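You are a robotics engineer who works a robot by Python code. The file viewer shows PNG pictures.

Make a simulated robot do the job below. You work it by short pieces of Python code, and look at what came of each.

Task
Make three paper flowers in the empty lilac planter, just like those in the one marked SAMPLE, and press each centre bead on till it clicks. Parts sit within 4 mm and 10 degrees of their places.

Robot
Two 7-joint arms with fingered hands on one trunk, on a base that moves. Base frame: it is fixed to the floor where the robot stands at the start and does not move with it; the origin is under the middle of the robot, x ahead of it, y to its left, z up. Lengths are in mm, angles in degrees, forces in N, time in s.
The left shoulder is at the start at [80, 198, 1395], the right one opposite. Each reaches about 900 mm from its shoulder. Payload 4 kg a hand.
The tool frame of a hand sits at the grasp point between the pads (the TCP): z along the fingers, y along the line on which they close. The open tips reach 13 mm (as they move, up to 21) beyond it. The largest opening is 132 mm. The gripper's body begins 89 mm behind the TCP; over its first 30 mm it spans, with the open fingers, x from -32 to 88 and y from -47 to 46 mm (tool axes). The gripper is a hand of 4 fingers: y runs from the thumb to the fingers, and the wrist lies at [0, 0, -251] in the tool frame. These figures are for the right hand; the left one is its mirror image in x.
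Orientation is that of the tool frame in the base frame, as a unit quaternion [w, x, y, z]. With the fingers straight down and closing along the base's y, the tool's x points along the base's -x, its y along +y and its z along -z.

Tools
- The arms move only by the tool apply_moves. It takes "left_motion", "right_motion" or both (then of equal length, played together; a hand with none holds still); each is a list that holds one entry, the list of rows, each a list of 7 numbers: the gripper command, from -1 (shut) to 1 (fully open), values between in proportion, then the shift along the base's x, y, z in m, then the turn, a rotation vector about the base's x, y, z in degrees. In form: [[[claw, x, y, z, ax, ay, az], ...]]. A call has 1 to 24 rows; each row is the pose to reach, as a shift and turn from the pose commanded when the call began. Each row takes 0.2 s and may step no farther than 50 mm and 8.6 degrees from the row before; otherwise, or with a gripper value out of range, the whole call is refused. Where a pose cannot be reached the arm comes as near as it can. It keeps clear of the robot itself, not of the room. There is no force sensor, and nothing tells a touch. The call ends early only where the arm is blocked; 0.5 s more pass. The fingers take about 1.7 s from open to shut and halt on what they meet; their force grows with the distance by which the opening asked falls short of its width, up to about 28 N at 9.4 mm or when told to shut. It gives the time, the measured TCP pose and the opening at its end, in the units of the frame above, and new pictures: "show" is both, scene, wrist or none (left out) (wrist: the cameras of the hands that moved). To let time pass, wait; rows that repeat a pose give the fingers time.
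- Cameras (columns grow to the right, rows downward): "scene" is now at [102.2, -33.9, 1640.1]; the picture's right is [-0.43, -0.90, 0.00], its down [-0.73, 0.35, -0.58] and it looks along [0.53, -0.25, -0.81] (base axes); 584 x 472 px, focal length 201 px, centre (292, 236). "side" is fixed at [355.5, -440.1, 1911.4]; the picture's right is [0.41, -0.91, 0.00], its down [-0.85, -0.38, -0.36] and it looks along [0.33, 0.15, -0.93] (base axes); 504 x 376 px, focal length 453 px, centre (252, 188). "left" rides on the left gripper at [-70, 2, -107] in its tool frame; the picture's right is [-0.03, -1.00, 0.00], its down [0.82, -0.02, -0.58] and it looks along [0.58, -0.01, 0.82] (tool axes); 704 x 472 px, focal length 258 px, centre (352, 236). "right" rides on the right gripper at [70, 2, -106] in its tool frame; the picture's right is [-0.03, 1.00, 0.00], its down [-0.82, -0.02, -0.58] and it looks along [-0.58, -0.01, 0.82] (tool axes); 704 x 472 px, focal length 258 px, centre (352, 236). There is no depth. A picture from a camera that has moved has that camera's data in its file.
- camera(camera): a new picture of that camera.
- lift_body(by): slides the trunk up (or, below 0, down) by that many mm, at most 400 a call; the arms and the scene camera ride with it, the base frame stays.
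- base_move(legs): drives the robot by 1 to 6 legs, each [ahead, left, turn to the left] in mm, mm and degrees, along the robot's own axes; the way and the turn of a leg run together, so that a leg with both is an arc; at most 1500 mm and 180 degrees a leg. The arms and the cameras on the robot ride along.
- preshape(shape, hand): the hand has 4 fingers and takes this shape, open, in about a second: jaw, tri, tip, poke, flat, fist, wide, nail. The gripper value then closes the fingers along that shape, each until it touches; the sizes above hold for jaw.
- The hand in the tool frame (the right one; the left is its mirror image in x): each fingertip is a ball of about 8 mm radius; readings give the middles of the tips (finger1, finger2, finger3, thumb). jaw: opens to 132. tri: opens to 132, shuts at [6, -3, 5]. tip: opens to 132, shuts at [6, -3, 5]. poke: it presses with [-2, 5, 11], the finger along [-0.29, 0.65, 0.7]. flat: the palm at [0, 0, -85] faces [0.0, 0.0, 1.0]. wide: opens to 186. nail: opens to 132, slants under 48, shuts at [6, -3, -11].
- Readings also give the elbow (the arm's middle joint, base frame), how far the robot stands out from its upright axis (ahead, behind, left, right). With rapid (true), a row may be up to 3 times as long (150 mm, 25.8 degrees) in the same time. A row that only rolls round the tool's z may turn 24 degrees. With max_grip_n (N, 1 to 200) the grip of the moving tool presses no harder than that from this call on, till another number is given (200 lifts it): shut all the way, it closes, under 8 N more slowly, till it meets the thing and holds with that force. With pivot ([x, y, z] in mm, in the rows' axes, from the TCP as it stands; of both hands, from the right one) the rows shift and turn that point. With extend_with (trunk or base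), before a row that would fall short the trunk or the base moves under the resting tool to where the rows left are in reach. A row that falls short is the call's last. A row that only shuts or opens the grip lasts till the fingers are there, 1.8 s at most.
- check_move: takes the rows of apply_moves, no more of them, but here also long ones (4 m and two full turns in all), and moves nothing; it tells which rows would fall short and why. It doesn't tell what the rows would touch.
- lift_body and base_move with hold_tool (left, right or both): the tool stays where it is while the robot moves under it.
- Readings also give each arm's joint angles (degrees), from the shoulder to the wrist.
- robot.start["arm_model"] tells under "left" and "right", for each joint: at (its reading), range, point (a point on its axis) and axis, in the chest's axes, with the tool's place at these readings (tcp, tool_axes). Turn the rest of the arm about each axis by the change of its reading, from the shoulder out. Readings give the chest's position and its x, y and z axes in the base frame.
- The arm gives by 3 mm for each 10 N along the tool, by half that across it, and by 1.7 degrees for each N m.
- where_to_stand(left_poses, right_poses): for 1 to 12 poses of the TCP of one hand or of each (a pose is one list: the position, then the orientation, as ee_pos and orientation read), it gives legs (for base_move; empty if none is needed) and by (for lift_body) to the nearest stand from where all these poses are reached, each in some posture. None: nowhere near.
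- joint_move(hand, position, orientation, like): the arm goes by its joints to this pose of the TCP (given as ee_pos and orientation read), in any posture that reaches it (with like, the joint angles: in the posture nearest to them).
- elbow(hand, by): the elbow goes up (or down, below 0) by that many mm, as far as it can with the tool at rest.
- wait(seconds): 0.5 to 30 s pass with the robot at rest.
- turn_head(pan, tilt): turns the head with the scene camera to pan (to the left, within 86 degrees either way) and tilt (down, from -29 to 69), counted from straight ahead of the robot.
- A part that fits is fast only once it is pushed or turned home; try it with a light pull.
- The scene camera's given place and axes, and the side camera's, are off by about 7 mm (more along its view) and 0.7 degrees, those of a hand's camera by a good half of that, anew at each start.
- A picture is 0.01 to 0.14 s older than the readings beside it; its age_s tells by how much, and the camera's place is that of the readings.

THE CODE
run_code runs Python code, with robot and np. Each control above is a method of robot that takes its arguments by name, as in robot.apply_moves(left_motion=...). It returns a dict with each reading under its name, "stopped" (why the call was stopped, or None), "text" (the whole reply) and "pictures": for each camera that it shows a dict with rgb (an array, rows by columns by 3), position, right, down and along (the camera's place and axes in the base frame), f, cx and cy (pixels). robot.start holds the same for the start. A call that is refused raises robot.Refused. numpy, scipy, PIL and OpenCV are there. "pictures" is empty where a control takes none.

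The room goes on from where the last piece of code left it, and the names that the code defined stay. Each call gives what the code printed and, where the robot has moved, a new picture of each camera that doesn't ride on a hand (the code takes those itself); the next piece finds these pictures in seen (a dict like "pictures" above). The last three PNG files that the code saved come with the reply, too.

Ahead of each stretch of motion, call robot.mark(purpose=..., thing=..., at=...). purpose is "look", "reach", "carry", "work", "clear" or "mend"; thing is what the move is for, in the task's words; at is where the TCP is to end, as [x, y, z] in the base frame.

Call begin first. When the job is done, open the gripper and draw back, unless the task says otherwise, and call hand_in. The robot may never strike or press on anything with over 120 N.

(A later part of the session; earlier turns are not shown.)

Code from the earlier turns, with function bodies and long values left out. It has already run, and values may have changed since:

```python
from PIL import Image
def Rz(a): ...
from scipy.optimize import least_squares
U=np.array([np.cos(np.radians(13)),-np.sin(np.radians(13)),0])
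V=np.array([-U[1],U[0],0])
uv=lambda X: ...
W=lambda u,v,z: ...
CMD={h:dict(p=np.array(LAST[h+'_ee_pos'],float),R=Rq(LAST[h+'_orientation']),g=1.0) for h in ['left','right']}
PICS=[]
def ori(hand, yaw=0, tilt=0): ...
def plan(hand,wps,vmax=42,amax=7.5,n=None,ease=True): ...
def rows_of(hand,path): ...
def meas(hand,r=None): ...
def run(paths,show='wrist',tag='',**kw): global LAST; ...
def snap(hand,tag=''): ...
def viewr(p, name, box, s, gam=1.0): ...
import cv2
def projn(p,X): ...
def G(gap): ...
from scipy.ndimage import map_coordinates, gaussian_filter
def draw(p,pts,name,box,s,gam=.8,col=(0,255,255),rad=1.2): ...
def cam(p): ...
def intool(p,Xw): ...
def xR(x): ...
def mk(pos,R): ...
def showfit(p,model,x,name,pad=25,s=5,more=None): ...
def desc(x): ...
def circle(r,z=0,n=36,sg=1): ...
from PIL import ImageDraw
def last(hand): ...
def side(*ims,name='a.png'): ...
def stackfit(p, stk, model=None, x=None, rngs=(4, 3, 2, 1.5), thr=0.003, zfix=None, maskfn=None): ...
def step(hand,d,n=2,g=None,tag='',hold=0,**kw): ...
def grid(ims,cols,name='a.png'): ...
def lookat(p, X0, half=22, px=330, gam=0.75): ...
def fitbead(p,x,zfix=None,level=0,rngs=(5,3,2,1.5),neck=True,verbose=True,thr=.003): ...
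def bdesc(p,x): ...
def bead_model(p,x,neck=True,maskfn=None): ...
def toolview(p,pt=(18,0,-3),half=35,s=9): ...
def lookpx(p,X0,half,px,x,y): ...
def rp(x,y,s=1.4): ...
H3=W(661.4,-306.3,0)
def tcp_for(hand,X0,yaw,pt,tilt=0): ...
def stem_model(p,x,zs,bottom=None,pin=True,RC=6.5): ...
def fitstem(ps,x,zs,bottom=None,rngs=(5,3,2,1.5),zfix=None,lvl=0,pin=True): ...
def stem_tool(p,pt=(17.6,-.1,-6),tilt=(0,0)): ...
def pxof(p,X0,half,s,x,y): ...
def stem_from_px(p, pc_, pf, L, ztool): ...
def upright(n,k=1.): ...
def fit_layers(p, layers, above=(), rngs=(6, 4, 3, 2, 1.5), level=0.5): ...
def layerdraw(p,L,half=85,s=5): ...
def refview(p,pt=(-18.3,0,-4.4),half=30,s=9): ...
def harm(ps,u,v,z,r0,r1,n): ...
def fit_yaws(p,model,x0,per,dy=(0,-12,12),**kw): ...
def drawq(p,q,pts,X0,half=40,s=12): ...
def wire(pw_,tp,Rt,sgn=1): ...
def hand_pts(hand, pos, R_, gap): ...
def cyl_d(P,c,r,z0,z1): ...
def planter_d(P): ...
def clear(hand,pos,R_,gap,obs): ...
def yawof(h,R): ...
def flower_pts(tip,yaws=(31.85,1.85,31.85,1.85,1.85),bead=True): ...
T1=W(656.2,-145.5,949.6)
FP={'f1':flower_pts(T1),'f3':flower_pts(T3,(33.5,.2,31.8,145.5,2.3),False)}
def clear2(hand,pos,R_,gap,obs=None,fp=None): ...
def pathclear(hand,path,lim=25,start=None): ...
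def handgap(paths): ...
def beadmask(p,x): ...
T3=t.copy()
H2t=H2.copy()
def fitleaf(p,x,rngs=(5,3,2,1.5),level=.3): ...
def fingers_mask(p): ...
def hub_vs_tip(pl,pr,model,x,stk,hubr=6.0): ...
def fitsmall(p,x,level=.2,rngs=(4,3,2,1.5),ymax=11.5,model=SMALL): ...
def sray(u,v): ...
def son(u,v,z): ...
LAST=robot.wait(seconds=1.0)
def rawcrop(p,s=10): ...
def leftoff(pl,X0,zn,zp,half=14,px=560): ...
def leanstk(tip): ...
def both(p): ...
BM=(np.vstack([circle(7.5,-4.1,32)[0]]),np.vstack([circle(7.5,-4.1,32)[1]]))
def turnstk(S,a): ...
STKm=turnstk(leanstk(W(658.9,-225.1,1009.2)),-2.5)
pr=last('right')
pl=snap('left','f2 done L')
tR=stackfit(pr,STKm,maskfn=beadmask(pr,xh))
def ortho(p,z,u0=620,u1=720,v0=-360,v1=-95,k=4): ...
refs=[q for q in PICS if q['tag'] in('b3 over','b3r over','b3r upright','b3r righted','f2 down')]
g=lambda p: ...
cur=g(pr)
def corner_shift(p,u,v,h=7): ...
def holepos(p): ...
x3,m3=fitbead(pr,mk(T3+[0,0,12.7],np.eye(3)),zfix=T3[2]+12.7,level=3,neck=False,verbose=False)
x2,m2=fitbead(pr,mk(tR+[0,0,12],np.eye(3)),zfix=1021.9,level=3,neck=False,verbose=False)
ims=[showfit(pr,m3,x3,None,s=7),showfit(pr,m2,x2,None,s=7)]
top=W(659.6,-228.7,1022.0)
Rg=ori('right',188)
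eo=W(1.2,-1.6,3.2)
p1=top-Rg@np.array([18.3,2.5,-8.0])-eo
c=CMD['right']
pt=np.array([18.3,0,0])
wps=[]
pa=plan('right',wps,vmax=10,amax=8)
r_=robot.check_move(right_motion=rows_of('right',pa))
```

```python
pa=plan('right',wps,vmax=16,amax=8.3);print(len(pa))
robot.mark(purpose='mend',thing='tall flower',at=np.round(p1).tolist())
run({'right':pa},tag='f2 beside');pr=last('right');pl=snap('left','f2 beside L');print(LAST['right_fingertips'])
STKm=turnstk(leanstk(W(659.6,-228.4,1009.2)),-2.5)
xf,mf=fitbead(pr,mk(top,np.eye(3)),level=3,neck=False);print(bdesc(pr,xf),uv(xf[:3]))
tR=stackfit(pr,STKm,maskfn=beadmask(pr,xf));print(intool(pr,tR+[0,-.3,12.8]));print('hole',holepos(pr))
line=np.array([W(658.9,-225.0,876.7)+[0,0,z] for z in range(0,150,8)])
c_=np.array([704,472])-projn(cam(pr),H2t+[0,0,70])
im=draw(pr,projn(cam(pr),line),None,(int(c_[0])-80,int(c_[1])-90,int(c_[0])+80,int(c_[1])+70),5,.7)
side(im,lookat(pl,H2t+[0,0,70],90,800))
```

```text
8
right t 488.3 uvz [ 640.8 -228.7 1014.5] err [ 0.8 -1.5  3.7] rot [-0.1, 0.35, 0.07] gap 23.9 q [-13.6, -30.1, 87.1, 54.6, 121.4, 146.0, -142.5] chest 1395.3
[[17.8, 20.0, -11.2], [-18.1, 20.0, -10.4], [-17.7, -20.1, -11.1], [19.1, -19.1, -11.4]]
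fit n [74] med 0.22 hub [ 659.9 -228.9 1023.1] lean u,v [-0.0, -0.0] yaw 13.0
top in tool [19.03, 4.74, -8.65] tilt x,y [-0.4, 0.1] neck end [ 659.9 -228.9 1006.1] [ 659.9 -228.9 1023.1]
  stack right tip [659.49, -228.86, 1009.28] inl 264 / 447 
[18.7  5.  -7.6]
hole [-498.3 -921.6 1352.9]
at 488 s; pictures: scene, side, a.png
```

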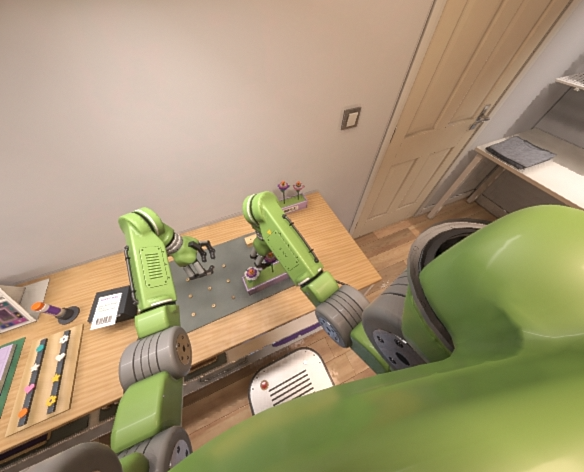

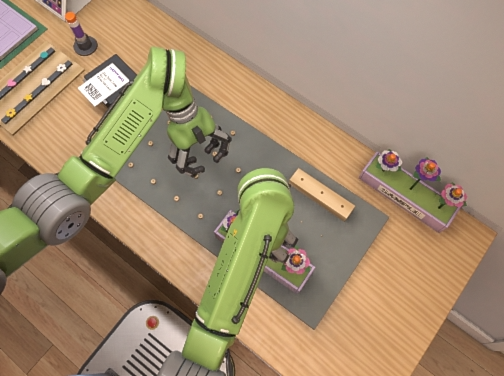

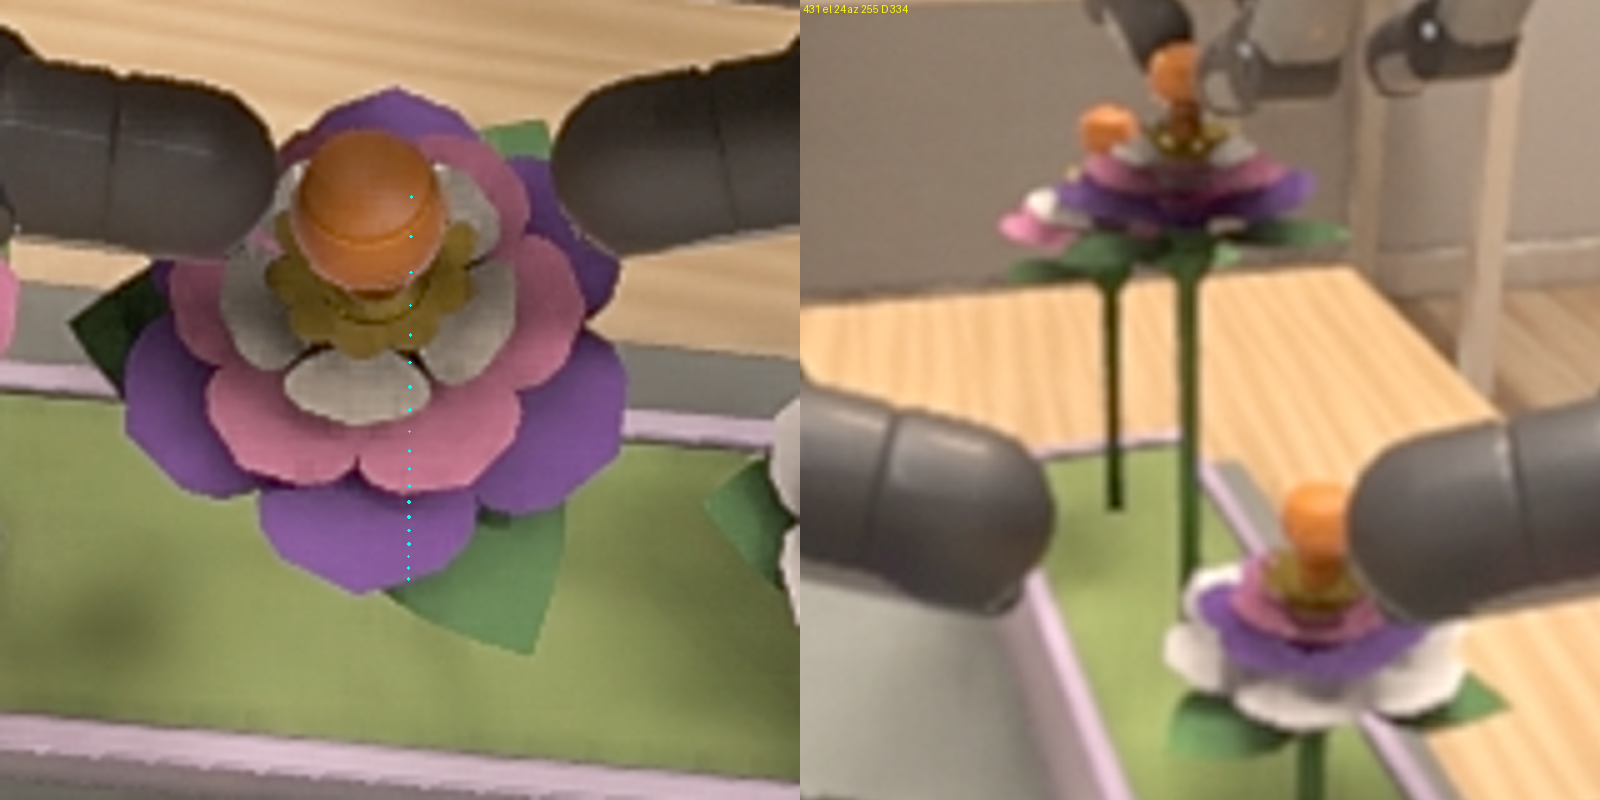

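```python
d=W(-.9,5.4,0);robot.mark(purpose='mend',thing='tall flower',at=np.round(meas('right')[0]+d).tolist())
pc=pr;step('right',d,n=4,tag='f2 nudge');pr=last('right');pl=snap('left','f2 nudge L')
STKm=turnstk(leanstk(W(658.9,-225.3,1009.2)),-2.5)
xf,mf=fitbead(pr,mk(W(658.9,-225.3,1022),np.eye(3)),level=3,neck=False);print(bdesc(pr,xf),uv(xf[:3]))
tR=stackfit(pr,STKm,maskfn=beadmask(pr,xf));print(intool(pr,tR+[0,0,12.8]))
for p in(pc,pr):
    o=[]
    for T in(T3,T1):
        try:
            x_,m_=fitbead(p,mk(T+[0,0,12.7],np.eye(3)),zfix=T[2]+12.7,level=3,neck=False,verbose=False);o.append(np.round(uv(x_[:3]),2).tolist())
        except Exception as e: o.append(None)
    print(p['i'],o)
c_=np.array([704,472])-projn(cam(pr),H2t+[0,0,70])
im=draw(pr,projn(cam(pr),line),None,(int(c_[0])-80,int(c_[1])-90,int(c_[0])+80,int(c_[1])+70),5,.7)
side(im,lookat(pl,H2t+[0,0,70],90,800))
```

```text
right t 489.4 uvz [ 641.5 -222.8 1014.7] err [ 2.4 -1.   3.9] rot [-0.1, 0.35, 0.07] gap 23.9 q [-14.3, -29.5, 86.8, 54.3, 121.3, 146.1, -141.9] chest 1395.3
fit n [64] med 0.23 hub [ 659.7 -226.8 1023.8] lean u,v [-0.0, -0.0] yaw 13.0
top in tool [18.1, 6.94, -8.53] tilt x,y [-0.4, 0.1] neck end [ 659.7 -226.8 1006.8] [ 659.7 -226.8 1023.8]
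  stack right tip [659.2, -226.88, 1009.86] inl 274 / 446 
[17.6  6.9 -7.4]
430 [[660.82, -305.37, 992.31], [656.09, -144.87, 962.3]]
432 [[661.86, -307.22, 992.32], [656.05, -145.42, 962.32]]
at 489 s; pictures: scene, side, a.png
```

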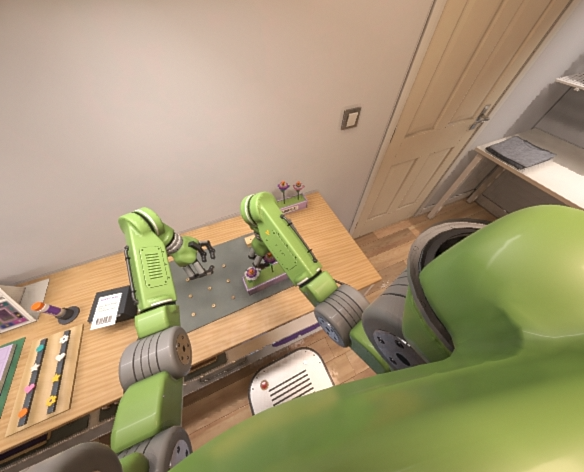

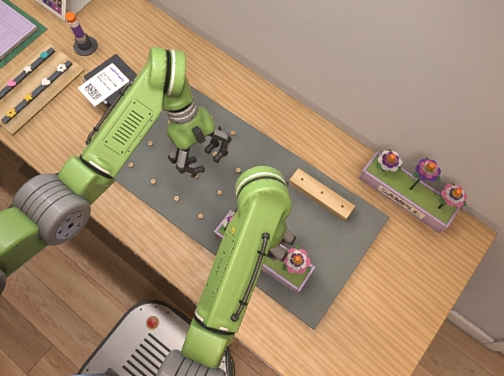

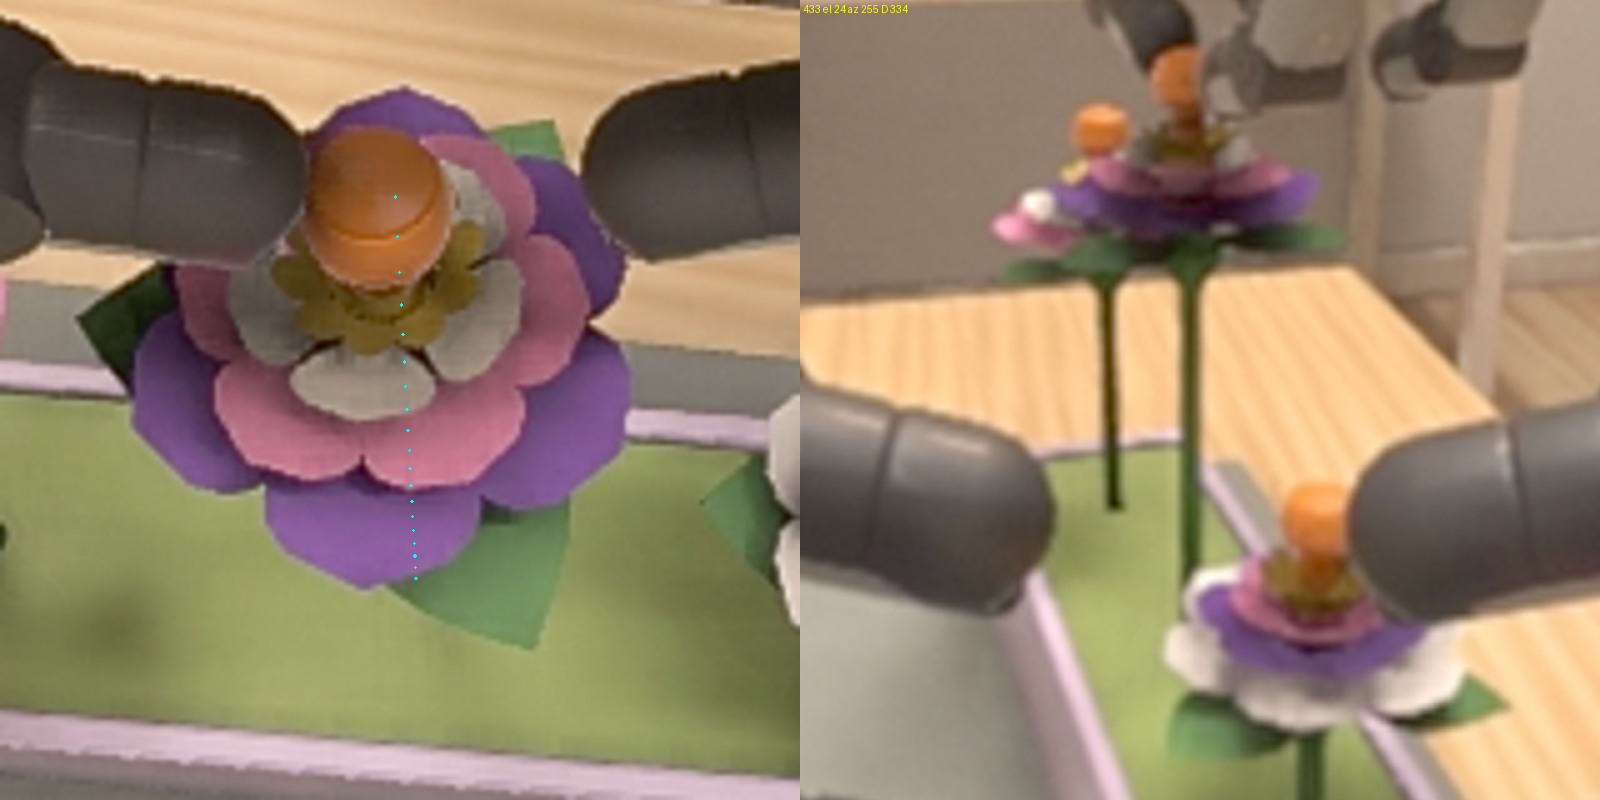

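```python
pl2=snap('left','f2 nudge L2');pr2=snap('right','f2 nudge 2')
lefts=[p for p in PICS if p['hand']=='left' and p['i']>=401]
def beadpx(p,X0,h=9):
    c_=projn(cam(p),X0);x0,y0=int(c_[0]),int(c_[1]);a=p['rgb'][y0-h:y0+h+1,x0-h:x0+h+1].astype(float)
    f=np.clip((a[...,0]-a[...,2])/a.sum(2)-.2,0,.1)*(a[...,0]>a[...,1]*1.25);yy,xx=np.mgrid[-h:h+1,-h:h+1]
    return round(x0+(f*xx).sum()/f.sum(),2),round(y0+(f*yy).sum()/f.sum(),2)
for p in lefts+[]:
    print(p['i'],p['tag'],beadpx(p,T3+[0,0,9],6),beadpx(p,T1+[0,0,9],8))
def rawl(p):
    return Image.fromarray(p['rgb'][250:350,315:400][::-1,::-1]).resize((425,500),Image.BICUBIC)
grid([rawl(p) for p in lefts[-8:]],4)
for p in(pr,pr2):
    o=[]
    for T in(T3,W(658.9,-225.3,1009.2),T1):
        x_,m_=fitbead(p,mk(T+[0,0,12.7],np.eye(3)),zfix=T[2]+12.7,level=3,neck=False,verbose=False);o.append(np.round(uv(x_[:3]),2).tolist())
    print(p['i'],o)
side(Image.fromarray(pc['rgb'][::-1,::-1]),Image.fromarray(pr2['rgb'][::-1,::-1]),name='b.png')
```

```text
401 b3r over L (np.float64(366.5), np.float64(333.3)) (np.float64(329.57), np.float64(261.57))
403 b3r upright L (np.float64(366.16), np.float64(333.19)) (np.float64(329.51), np.float64(261.3))
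405 b3r enter L (np.float64(366.43), np.float64(333.27)) (np.float64(329.62), np.float64(261.37))
407 b3r push L (np.float64(367.04), np.float64(333.18)) (np.float64(329.66), np.float64(261.2))
409 b3r righted L (np.float64(366.86), np.float64(333.43)) (np.float64(329.6), np.float64(261.6))
411 b3r let go L (np.float64(367.99), np.float64(333.35)) (np.float64(329.55), np.float64(261.55))
413 b3r over top L (np.float64(367.88), np.float64(333.28)) (np.float64(329.55), np.float64(261.29))
415 b3r press L (np.float64(368.26), np.float64(333.09)) (np.float64(329.75), np.float64(261.18))
417 b3r press2 L (np.float64(366.83), np.float64(333.33)) (np.float64(329.73), np.float64(261.58))
419 b3r pressed L (np.float64(366.6), np.float64(333.73)) (np.float64(329.21), np.float64(261.35))
421 b3r regrip L (np.float64(367.74), np.float64(333.63)) (np.float64(329.17), np.float64(261.66))
423 b3r pinch L (np.float64(367.5), np.float64(333.49)) (np.float64(329.15), np.float64(261.5))
425 b3r pull L (np.float64(367.93), np.float64(334.47)) (np.float64(329.16), np.float64(261.66))
427 f2 down L (np.float64(367.85), np.float64(333.42)) (np.float64(329.24), np.float64(261.49))
429 f2 done L (np.float64(366.33), np.float64(334.19)) (np.float64(329.15), np.float64(262.31))
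431 f2 beside L (np.float64(366.45), np.float64(334.24)) (np.float64(329.15), np.float64(262.2))
433 f2 nudge L (np.float64(367.87), np.float64(333.78)) (np.float64(329.18), np.float64(262.17))
434 f2 nudge L2 (np.float64(367.85), np.float64(333.79)) (np.float64(329.16), np.float64(262.32))
432 [[661.86, -307.22, 992.32], [658.85, -226.95, 1022.04], [656.05, -145.42, 962.32]]
435 [[661.88, -307.24, 992.32], [658.86, -226.93, 1022.08], [656.01, -145.42, 962.32]]
at 489 s; pictures: a.png, b.png
```

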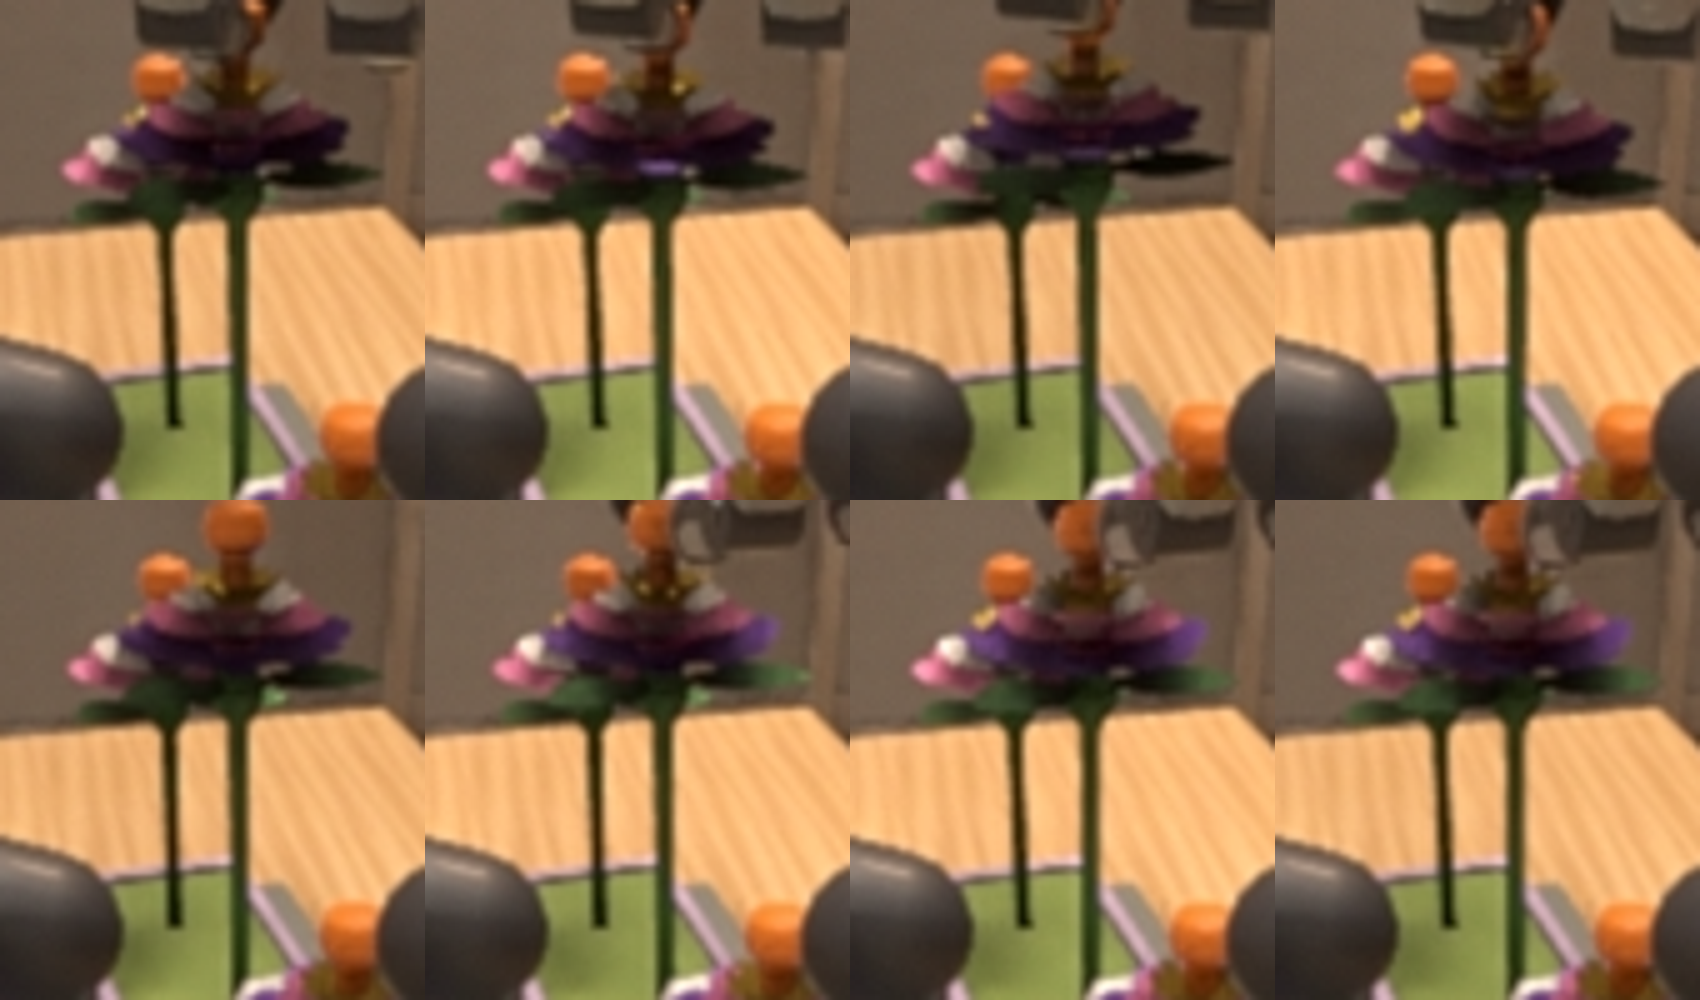

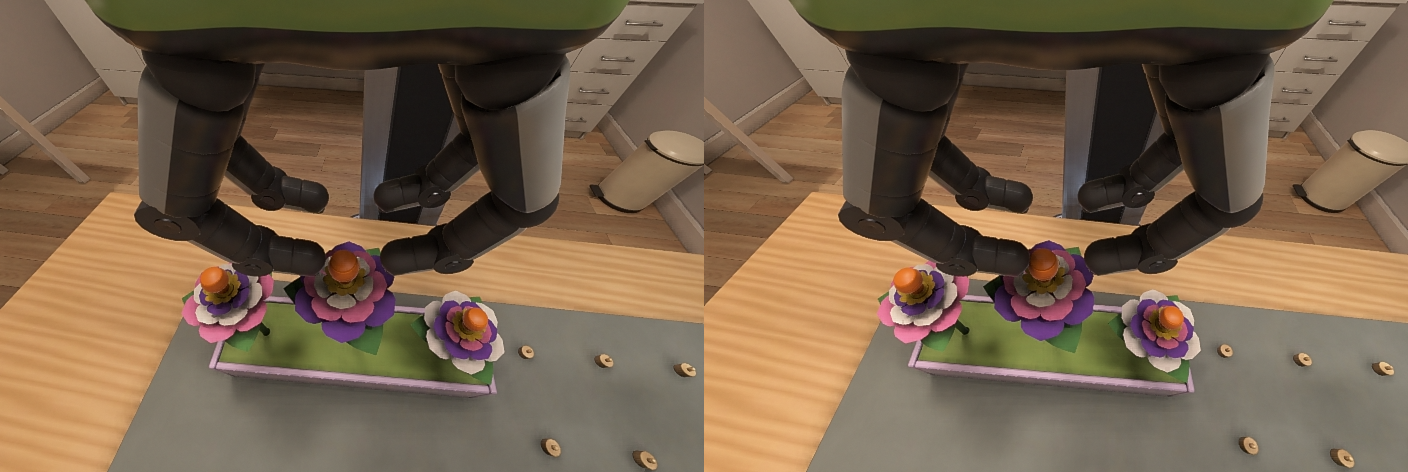

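```python
def beads(p):
    o=[]
    for T in(T3,W(658.9,-225.6,1009.2),T1):
        x_,m_=fitbead(p,mk(T+[0,0,12.7],np.eye(3)),zfix=T[2]+12.7,level=3,neck=False,verbose=False,rngs=(8,6,4,3,2,1.5));o.append(np.round(uv(x_[:3])[:2],2).tolist())
        if T[2]>1000: it=np.round(intool(p,x_[:3]),2).tolist()
    print(p['i'],o,'f2 in tool',it)
step('right',W(0,1.5,0),n=2,tag='f2 nudge3');pr=last('right');beads(pr)
step('right',W(.5,-5,0),n=4,tag='f2 off');pr=last('right');pl=snap('left','f2 off L');beads(pr)
c_=np.array([704,472])-projn(cam(pr),H2t+[0,0,70])
im=draw(pr,projn(cam(pr),line),None,(int(c_[0])-80,int(c_[1])-90,int(c_[0])+80,int(c_[1])+70),5,.7)
side(im,lookat(pl,H2t+[0,0,70],90,800))
```

```text
right t 489.9 uvz [ 640.8 -220.5 1013.7] err [ 1.8 -0.2  2.9] rot [-0.1, 0.35, 0.07] gap 23.9 q [-14.5, -29.6, 86.7, 54.5, 121.3, 146.0, -141.7] chest 1395.3
436 [[659.66, -306.72], [658.17, -225.9], [655.54, -145.59]] f2 in tool [17.49, 6.73, -7.25]
right t 491.0 uvz [ 640.1 -226.1 1015.2] err [ 0.5 -0.8  4.4] rot [-0.1, 0.35, 0.07] gap 23.9 q [-13.8, -29.9, 87.0, 54.5, 121.4, 146.0, -142.3] chest 1395.3
437 [[661.59, -306.46], [659.13, -226.88], [656.07, -145.98]] f2 in tool [18.54, 3.71, -7.85]
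at 491 s; pictures: scene, side, a.png
```

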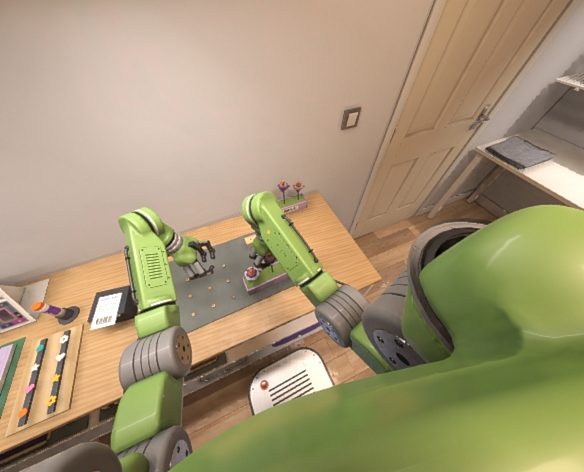

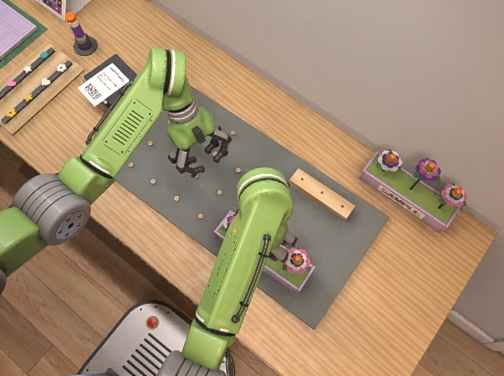

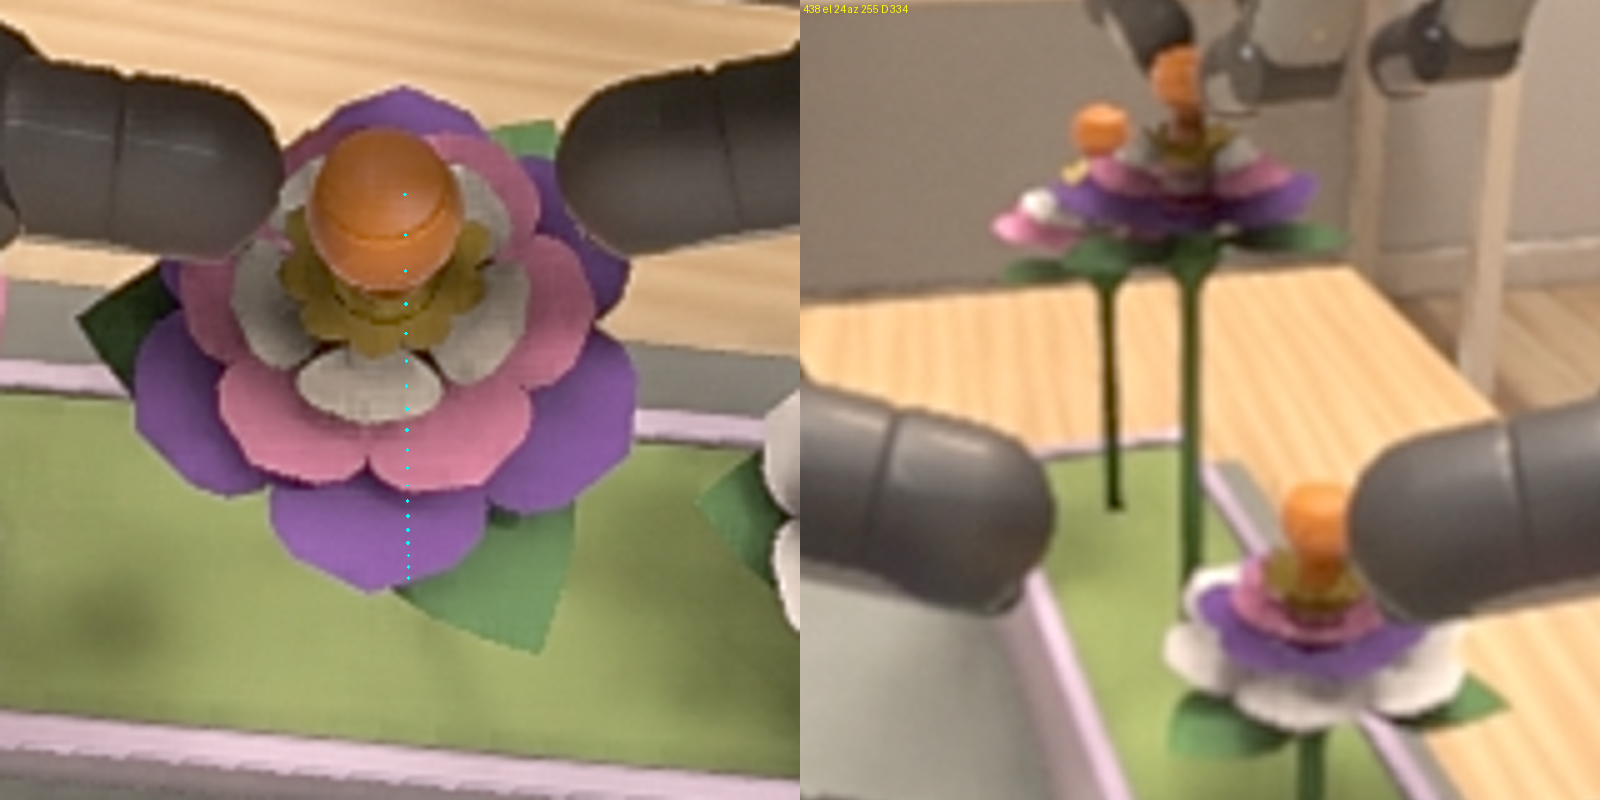

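```python
c=CMD['right'];cl=CMD['left'];u0=uv(c['p'])
FP['f2']=np.vstack([m[0]@xR(x_).T+x_[:3] for m,x_ in STKm['parts']]+[circle(7.5,n=16)[0]+W(659,-226.5,1018)])
best=None
for tgt,tilt in(((600,-420,1075),0),((620,-430,1080),0),((640,-440,1080),0)):
    R1=ori('right',170,tilt)
    wps=[(c['p']+[0,0,30],c['R'],G(24)),(W(u0[0],u0[1]-20,1062),c['R'],G(30)),(W(*tgt),R1,1.0)]
    pa=plan('right',wps,vmax=36)
    Rl=ori('left',254,20)
    pb=plan('left',[(W(660,50,1070),cl['R'],1.0)],n=len(pa))
    print(tgt,len(pa),[np.round(uv(a[0])).tolist() for a in pa]);pathclear('right',pa,40);pathclear('left',pb,60);handgap({'right':pa,'left':pb})
    r_=robot.check_move(right_motion=rows_of('right',pa),left_motion=rows_of('left',pb));print(r_['text'])
    if best is None and 'every row is in reach' in r_['text']: best=(pa,pb)
```

```text
(600, -420, 1075) 8 [[640.0, -225.0, 1032.0], [640.0, -241.0, 1060.0], [638.0, -268.0, 1066.0], [633.0, -297.0, 1070.0], [627.0, -329.0, 1073.0], [618.0, -364.0, 1074.0], [606.0, -402.0, 1075.0], [600.0, -420.0, 1075.0]]
right {'stem2': (8.3, 0.25), 'lv2': (18.1, 0.25), 'top2': (9.1, 0.25), 'f2': (3.9, 0.25)}
left {}
hand gap [130, 159, 183, 206, 233, 265, 302, 320]
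right hand would fall short: row 4, 5, 6, 7, 8 (row 4: joint 3, 6 at its end (1 is at the shoulder); short by 20.0 mm and 2.0 degrees; no clear posture reaches the last pose from here; it does with the base 0.0 mm ahead and 100.0 to the left; it does with the tool turned by [11.0, -28.0, 0.0] degrees about the base axes; with extend_with the robot looks for a place from which the rows are in reach)
left fingertips at the last pose, as now bent (base frame): [[648.0, -71.0, 1077.0], [631.0, -100.0, 1089.0], [665.0, -119.0, 1089.0], [682.0, -90.0, 1076.0]]
right fingertips at the last pose, as now bent (base frame): [[500.0, -571.0, 1089.0], [467.0, -557.0, 1089.0], [483.0, -520.0, 1089.0], [517.0, -534.0, 1089.0]]
(620, -430, 1080) 8 [[640.0, -225.0, 1033.0], [640.0, -242.0, 1061.0], [639.0, -271.0, 1068.0], [636.0, -301.0, 1073.0], [633.0, -334.0, 1077.0], [629.0, -371.0, 1079.0], [623.0, -411.0, 1080.0], [620.0, -430.0, 1080.0]]
right {'stem2': (8.4, 0.25), 'lv2': (18.3, 0.25), 'top2': (9.3, 0.25), 'f2': (3.9, 0.25)}
left {}
hand gap [130, 160, 185, 209, 237, 269, 307, 325]
right hand would fall short: row 4, 5, 6, 7, 8 (row 4: joint 3, 6 at its end (1 is at the shoulder); short by 29.0 mm and 3.0 degrees; no clear posture reaches the last pose from here; it does with the base 0.0 mm ahead and 100.0 to the left; it does with the tool turned by [6.0, -14.0, 0.0] degrees about the base axes; with extend_with the robot looks for a place from which the rows are in reach)
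left fingertips at the last pose, as now bent (base frame): [[648.0, -71.0, 1077.0], [631.0, -100.0, 1089.0], [665.0, -119.0, 1089.0], [682.0, -90.0, 1076.0]]
right fingertips at the last pose, as now bent (base frame): [[517.0, -585.0, 1094.0], [484.0, -571.0, 1094.0], [500.0, -534.0, 1094.0], [534.0, -549.0, 1094.0]]
(640, -440, 1080) 9 [[640.0, -225.0, 1031.0], [640.0, -238.0, 1058.0], [640.0, -264.0, 1066.0], [640.0, -291.0, 1071.0], [640.0, -320.0, 1075.0], [640.0, -351.0, 1078.0], [640.0, -385.0, 1079.0], [640.0, -422.0, 1080.0], [640.0, -440.0, 1080.0]]
right {'stem2': (8.1, 0.25), 'lv2': (17.8, 0.25), 'top2': (8.8, 0.25), 'f2': (3.8, 0.25)}
left {}
hand gap [129, 154, 179, 200, 223, 250, 280, 314, 331]
right hand would fall short: row 4, 5, 6, 7, 8, 9 (row 4: joint 3, 6 at its end (1 is at the shoulder); short by 10.0 mm and 1.0 degrees; no clear posture reaches the last pose from here; it does with the base 0.0 mm ahead and 100.0 to the left; it does with the tool turned by [6.0, -14.0, 0.0] degrees about the base axes; with extend_with the robot looks for a place from which the rows are in reach)
left fingertips at the last pose, as now bent (base frame): [[648.0, -71.0, 1077.0], [631.0, -100.0, 1089.0], [665.0, -119.0, 1089.0], [682.0, -90.0, 1076.0]]
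right fingertips at the last pose, as now bent (base frame): [[535.0, -599.0, 1094.0], [501.0, -585.0, 1094.0], [517.0, -549.0, 1094.0], [551.0, -563.0, 1094.0]]
at 491 s; pictures: scene, side
```

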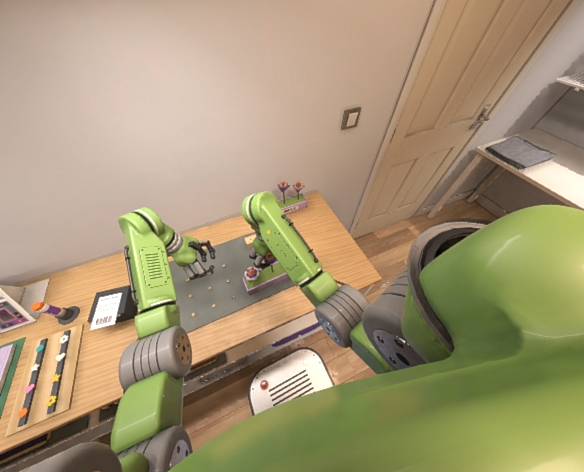

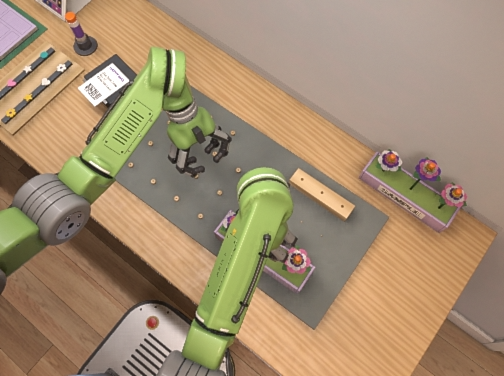

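```python
c=CMD['right'];p1=c['p']+[0,0,46]
pa=plan('right',[(p1,None,G(24))],n=4)
r_=robot.check_move(right_motion=rows_of('right',pa));assert 'every row is in reach' in r_['text']
robot.mark(purpose='clear',thing='paper flowers',at=np.round(p1).tolist())
run({'right':pa},tag='rise');pr=last('right');pl=snap('left','rise L');beads(pr)
tR=stackfit(pr,STKm,maskfn=beadmask(pr,mk(STKm['tip']+[0,0,12.8],np.eye(3))))
xb0=mk(tR+[0,0,12.8],np.eye(3))
out=fit_layers(pr,[(m,mk(x_[:3]+tR-STKm['tip'],xR(x_))) for m,x_ in STKm['parts']],above=[(BM,xb0)],rngs=(3,2,1.5))
side(viewr(pr,None,(170,240,530,420),5,.7))
```

```text
right t 492.4 uvz [ 639.8 -227.1 1059.3] err [ 0.3 -1.8  2.5] rot [-0.1, 0.23, 0.07] gap 23.9 q [-13.7, -30.7, 96.5, 49.5, 113.6, 155.3, -150.2] chest 1395.2
439 [[659.73, -307.1], [658.24, -227.94], [655.14, -146.94]] f2 in tool [18.74, 2.9, 38.0]
  stack right tip [658.34, -227.92, 1009.05] inl 346 / 467 
   72 hub [ 657.6 -228.1 1004.3] lean u,v [1.3, -1.1] yaw 0.5
   102 hub [ 658.3 -228.3 1000.9] lean u,v [1.2, -1.3] yaw 144.7
   132 hub [ 658.  -228.   995.5] lean u,v [0.9, -0.6] yaw 31.2
   126 hub [ 657.9 -227.7  990.6] lean u,v [0.5, -0.3] yaw 3.4
   44 hub [ 658.6 -228.   987.7] lean u,v [1.6, 0.6] yaw 31.9
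at 492 s; pictures: scene, side, a.png
```

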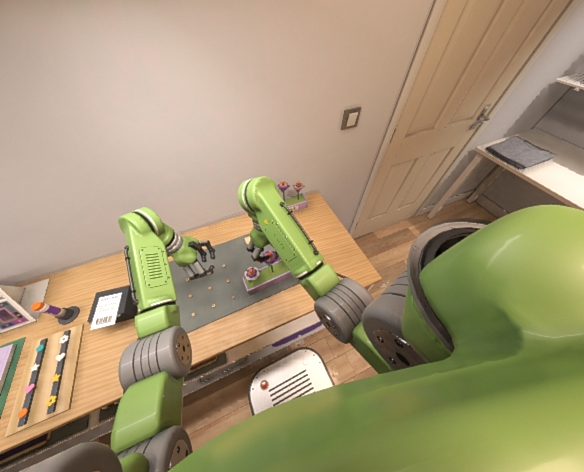

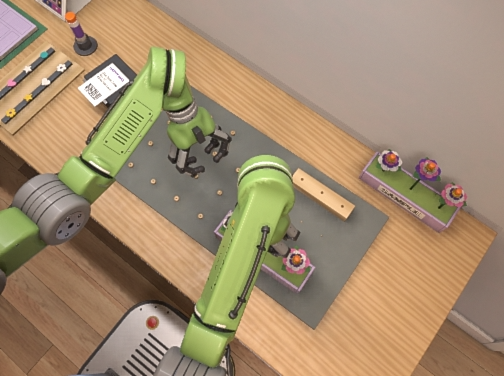

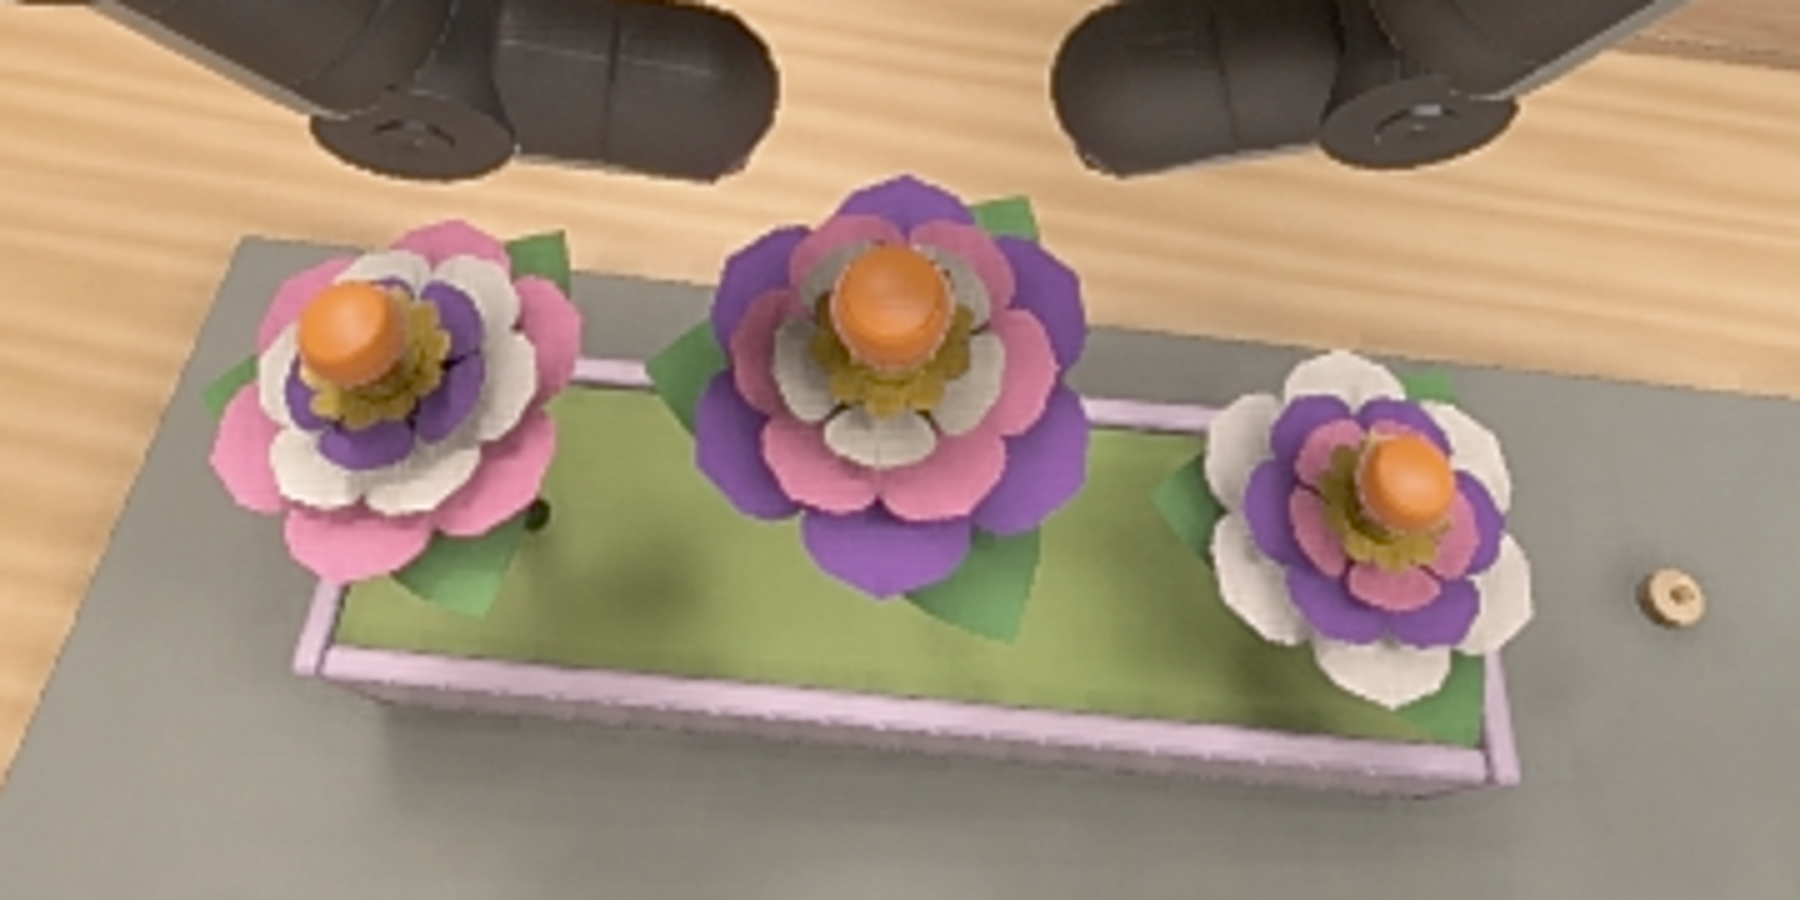

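```python
tg=[1.85,1.85,31.85,1.85,31.85];per=[36,72,60,60,120]
for nm,bxy,T in(('f1',(655.14,-146.94),T1),('f3',(659.73,-307.1),T3)):
    tip=W(*bxy,T[2]);print(nm)
    lay=[]
    for (m,x_),y_ in zip(STKm['parts'],tg):
        lay.append((m,mk(tip+[0,0,x_[2]-STKm['tip'][2]],Rz(y_-yawof(x_))@Rz(0)@upright(x_) if False else Rz(y_-13))))
    print('  start',[desc(x_).split('yaw')[1] for m,x_ in lay])
    o=fit_layers(pr,lay,above=[(BM,mk(tip+[0,0,12.7],np.eye(3)))],rngs=(4,3,2,1.5))
    if nm=='f1': o1=o
    else: o3=o
M=np.vstack([m[0][np.hypot(*m[0][:,:2].T)>9]@xR(x_).T+x_[:3] for m,x_ in o1+o3])
draw(pr,projn(cam(pr),M),None,(170,240,530,420),5,.7).save('a.png')
c=CMD['right'];cl=CMD['left'];u0=uv(c['p']);best=None
for tgt,yaw,tilt in(((600,-440,1110),180,-35),((620,-440,1110),180,-30),((650,-440,1100),180,-25)):
    R1=ori('right',yaw,tilt)
    wps=[(W(u0[0]+3,u0[1]-45,1078),ori('right',186,tilt*.45),G(50)),(W(*tgt),R1,1.0)]
    pa=plan('right',wps,vmax=40)
    pb=plan('left',[(W(660,60,1075),cl['R'],1.0)],n=len(pa))
    print(tgt,len(pa));pathclear('right',pa,60);pathclear('left',pb,60);handgap({'right':pa,'left':pb})
    r_=robot.check_move(right_motion=rows_of('right',pa),left_motion=rows_of('left',pb));print(r_['text'].split('\n')[0])
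    if best is None and 'every row is in reach' in r_['text']: best=(pa,pb)
```

```text
f1
  start [' 1.9', ' 1.9', ' 31.9', ' 1.9', ' 31.9']
   71 hub [ 655.6 -147.1  944.1] lean u,v [-0.2, 0.4] yaw 4.1
   97 hub [ 656.1 -146.7  941.5] lean u,v [0.2, -0.4] yaw 5.7
   130 hub [ 655.6 -146.3  934.7] lean u,v [-0.2, 0.6] yaw 33.8
   128 hub [ 655.  -146.6  931. ] lean u,v [0.2, -0.3] yaw 3.6
   44 hub [ 655.5 -146.2  927.9] lean u,v [0.3, -0.9] yaw 27.2
f3
  start [' 1.9', ' 1.9', ' 31.9', ' 1.9', ' 31.9']
   72 hub [ 659.7 -307.2  975. ] lean u,v [0.1, 0.7] yaw 2.1
   89 hub [ 660.2 -306.5  970.7] lean u,v [-0.5, 0.0] yaw 0.7
   126 hub [ 659.8 -306.6  966. ] lean u,v [0.1, 0.1] yaw 31.5
   123 hub [ 660.3 -307.4  961.1] lean u,v [-0.1, 0.5] yaw 0.1
   44 hub [ 660.5 -307.3  957.7] lean u,v [0.2, 0.7] yaw 34.0
(600, -440, 1110) 8
right {'stem2': (50.0, 0.25), 'top2': (51.6, 0.25), 'f2': (44.0, 0.25)}
left {}
hand gap [150, 176, 203, 229, 262, 300, 344, 365]
left hand would fall short: row 8 (row 8: joint 3, 6 at its end (1 is at the shoulder); short by 8.0 mm and 0.0 degrees; no clear posture reaches the last pose from here; it does with the base 0.0 mm ahead and 100.0 to the left; it does with the tool turned by [-7.0, -12.0, 5.0] degrees about the base axes; with extend_with the robot looks for a place from which the rows are in reach)
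(620, -440, 1110) 8
right {'stem2': (50.3, 0.25), 'top2': (51.7, 0.25), 'f2': (44.3, 0.25)}
left {}
hand gap [151, 178, 206, 232, 263, 298, 338, 357]
left hand would fall short: row 8 (row 8: joint 3, 6 at its end (1 is at the shoulder); short by 8.0 mm and 0.0 degrees; no clear posture reaches the last pose from here; it does with the base 0.0 mm ahead and 100.0 to the left; it does with the tool turned by [-7.0, -12.0, 5.0] degrees about the base axes; with extend_with the robot looks for a place from which the rows are in reach)
(650, -440, 1100) 7
right {'stem2': (51.6, 0.25), 'top2': (52.5, 0.25), 'f2': (45.5, 0.25)}
left {}
hand gap [155, 190, 220, 251, 287, 326, 345]
left hand would fall short: row 7 (row 7: joint 3, 6 at its end (1 is at the shoulder); short by 8.0 mm and 0.0 degrees; no clear posture reaches the last pose from here; it does with the base 0.0 mm ahead and 100.0 to the left; it does with the tool turned by [-7.0, -12.0, 5.0] degrees about the base axes; with extend_with the robot looks for a place from which the rows are in reach)
at 492 s; pictures: scene, side, a.png
```

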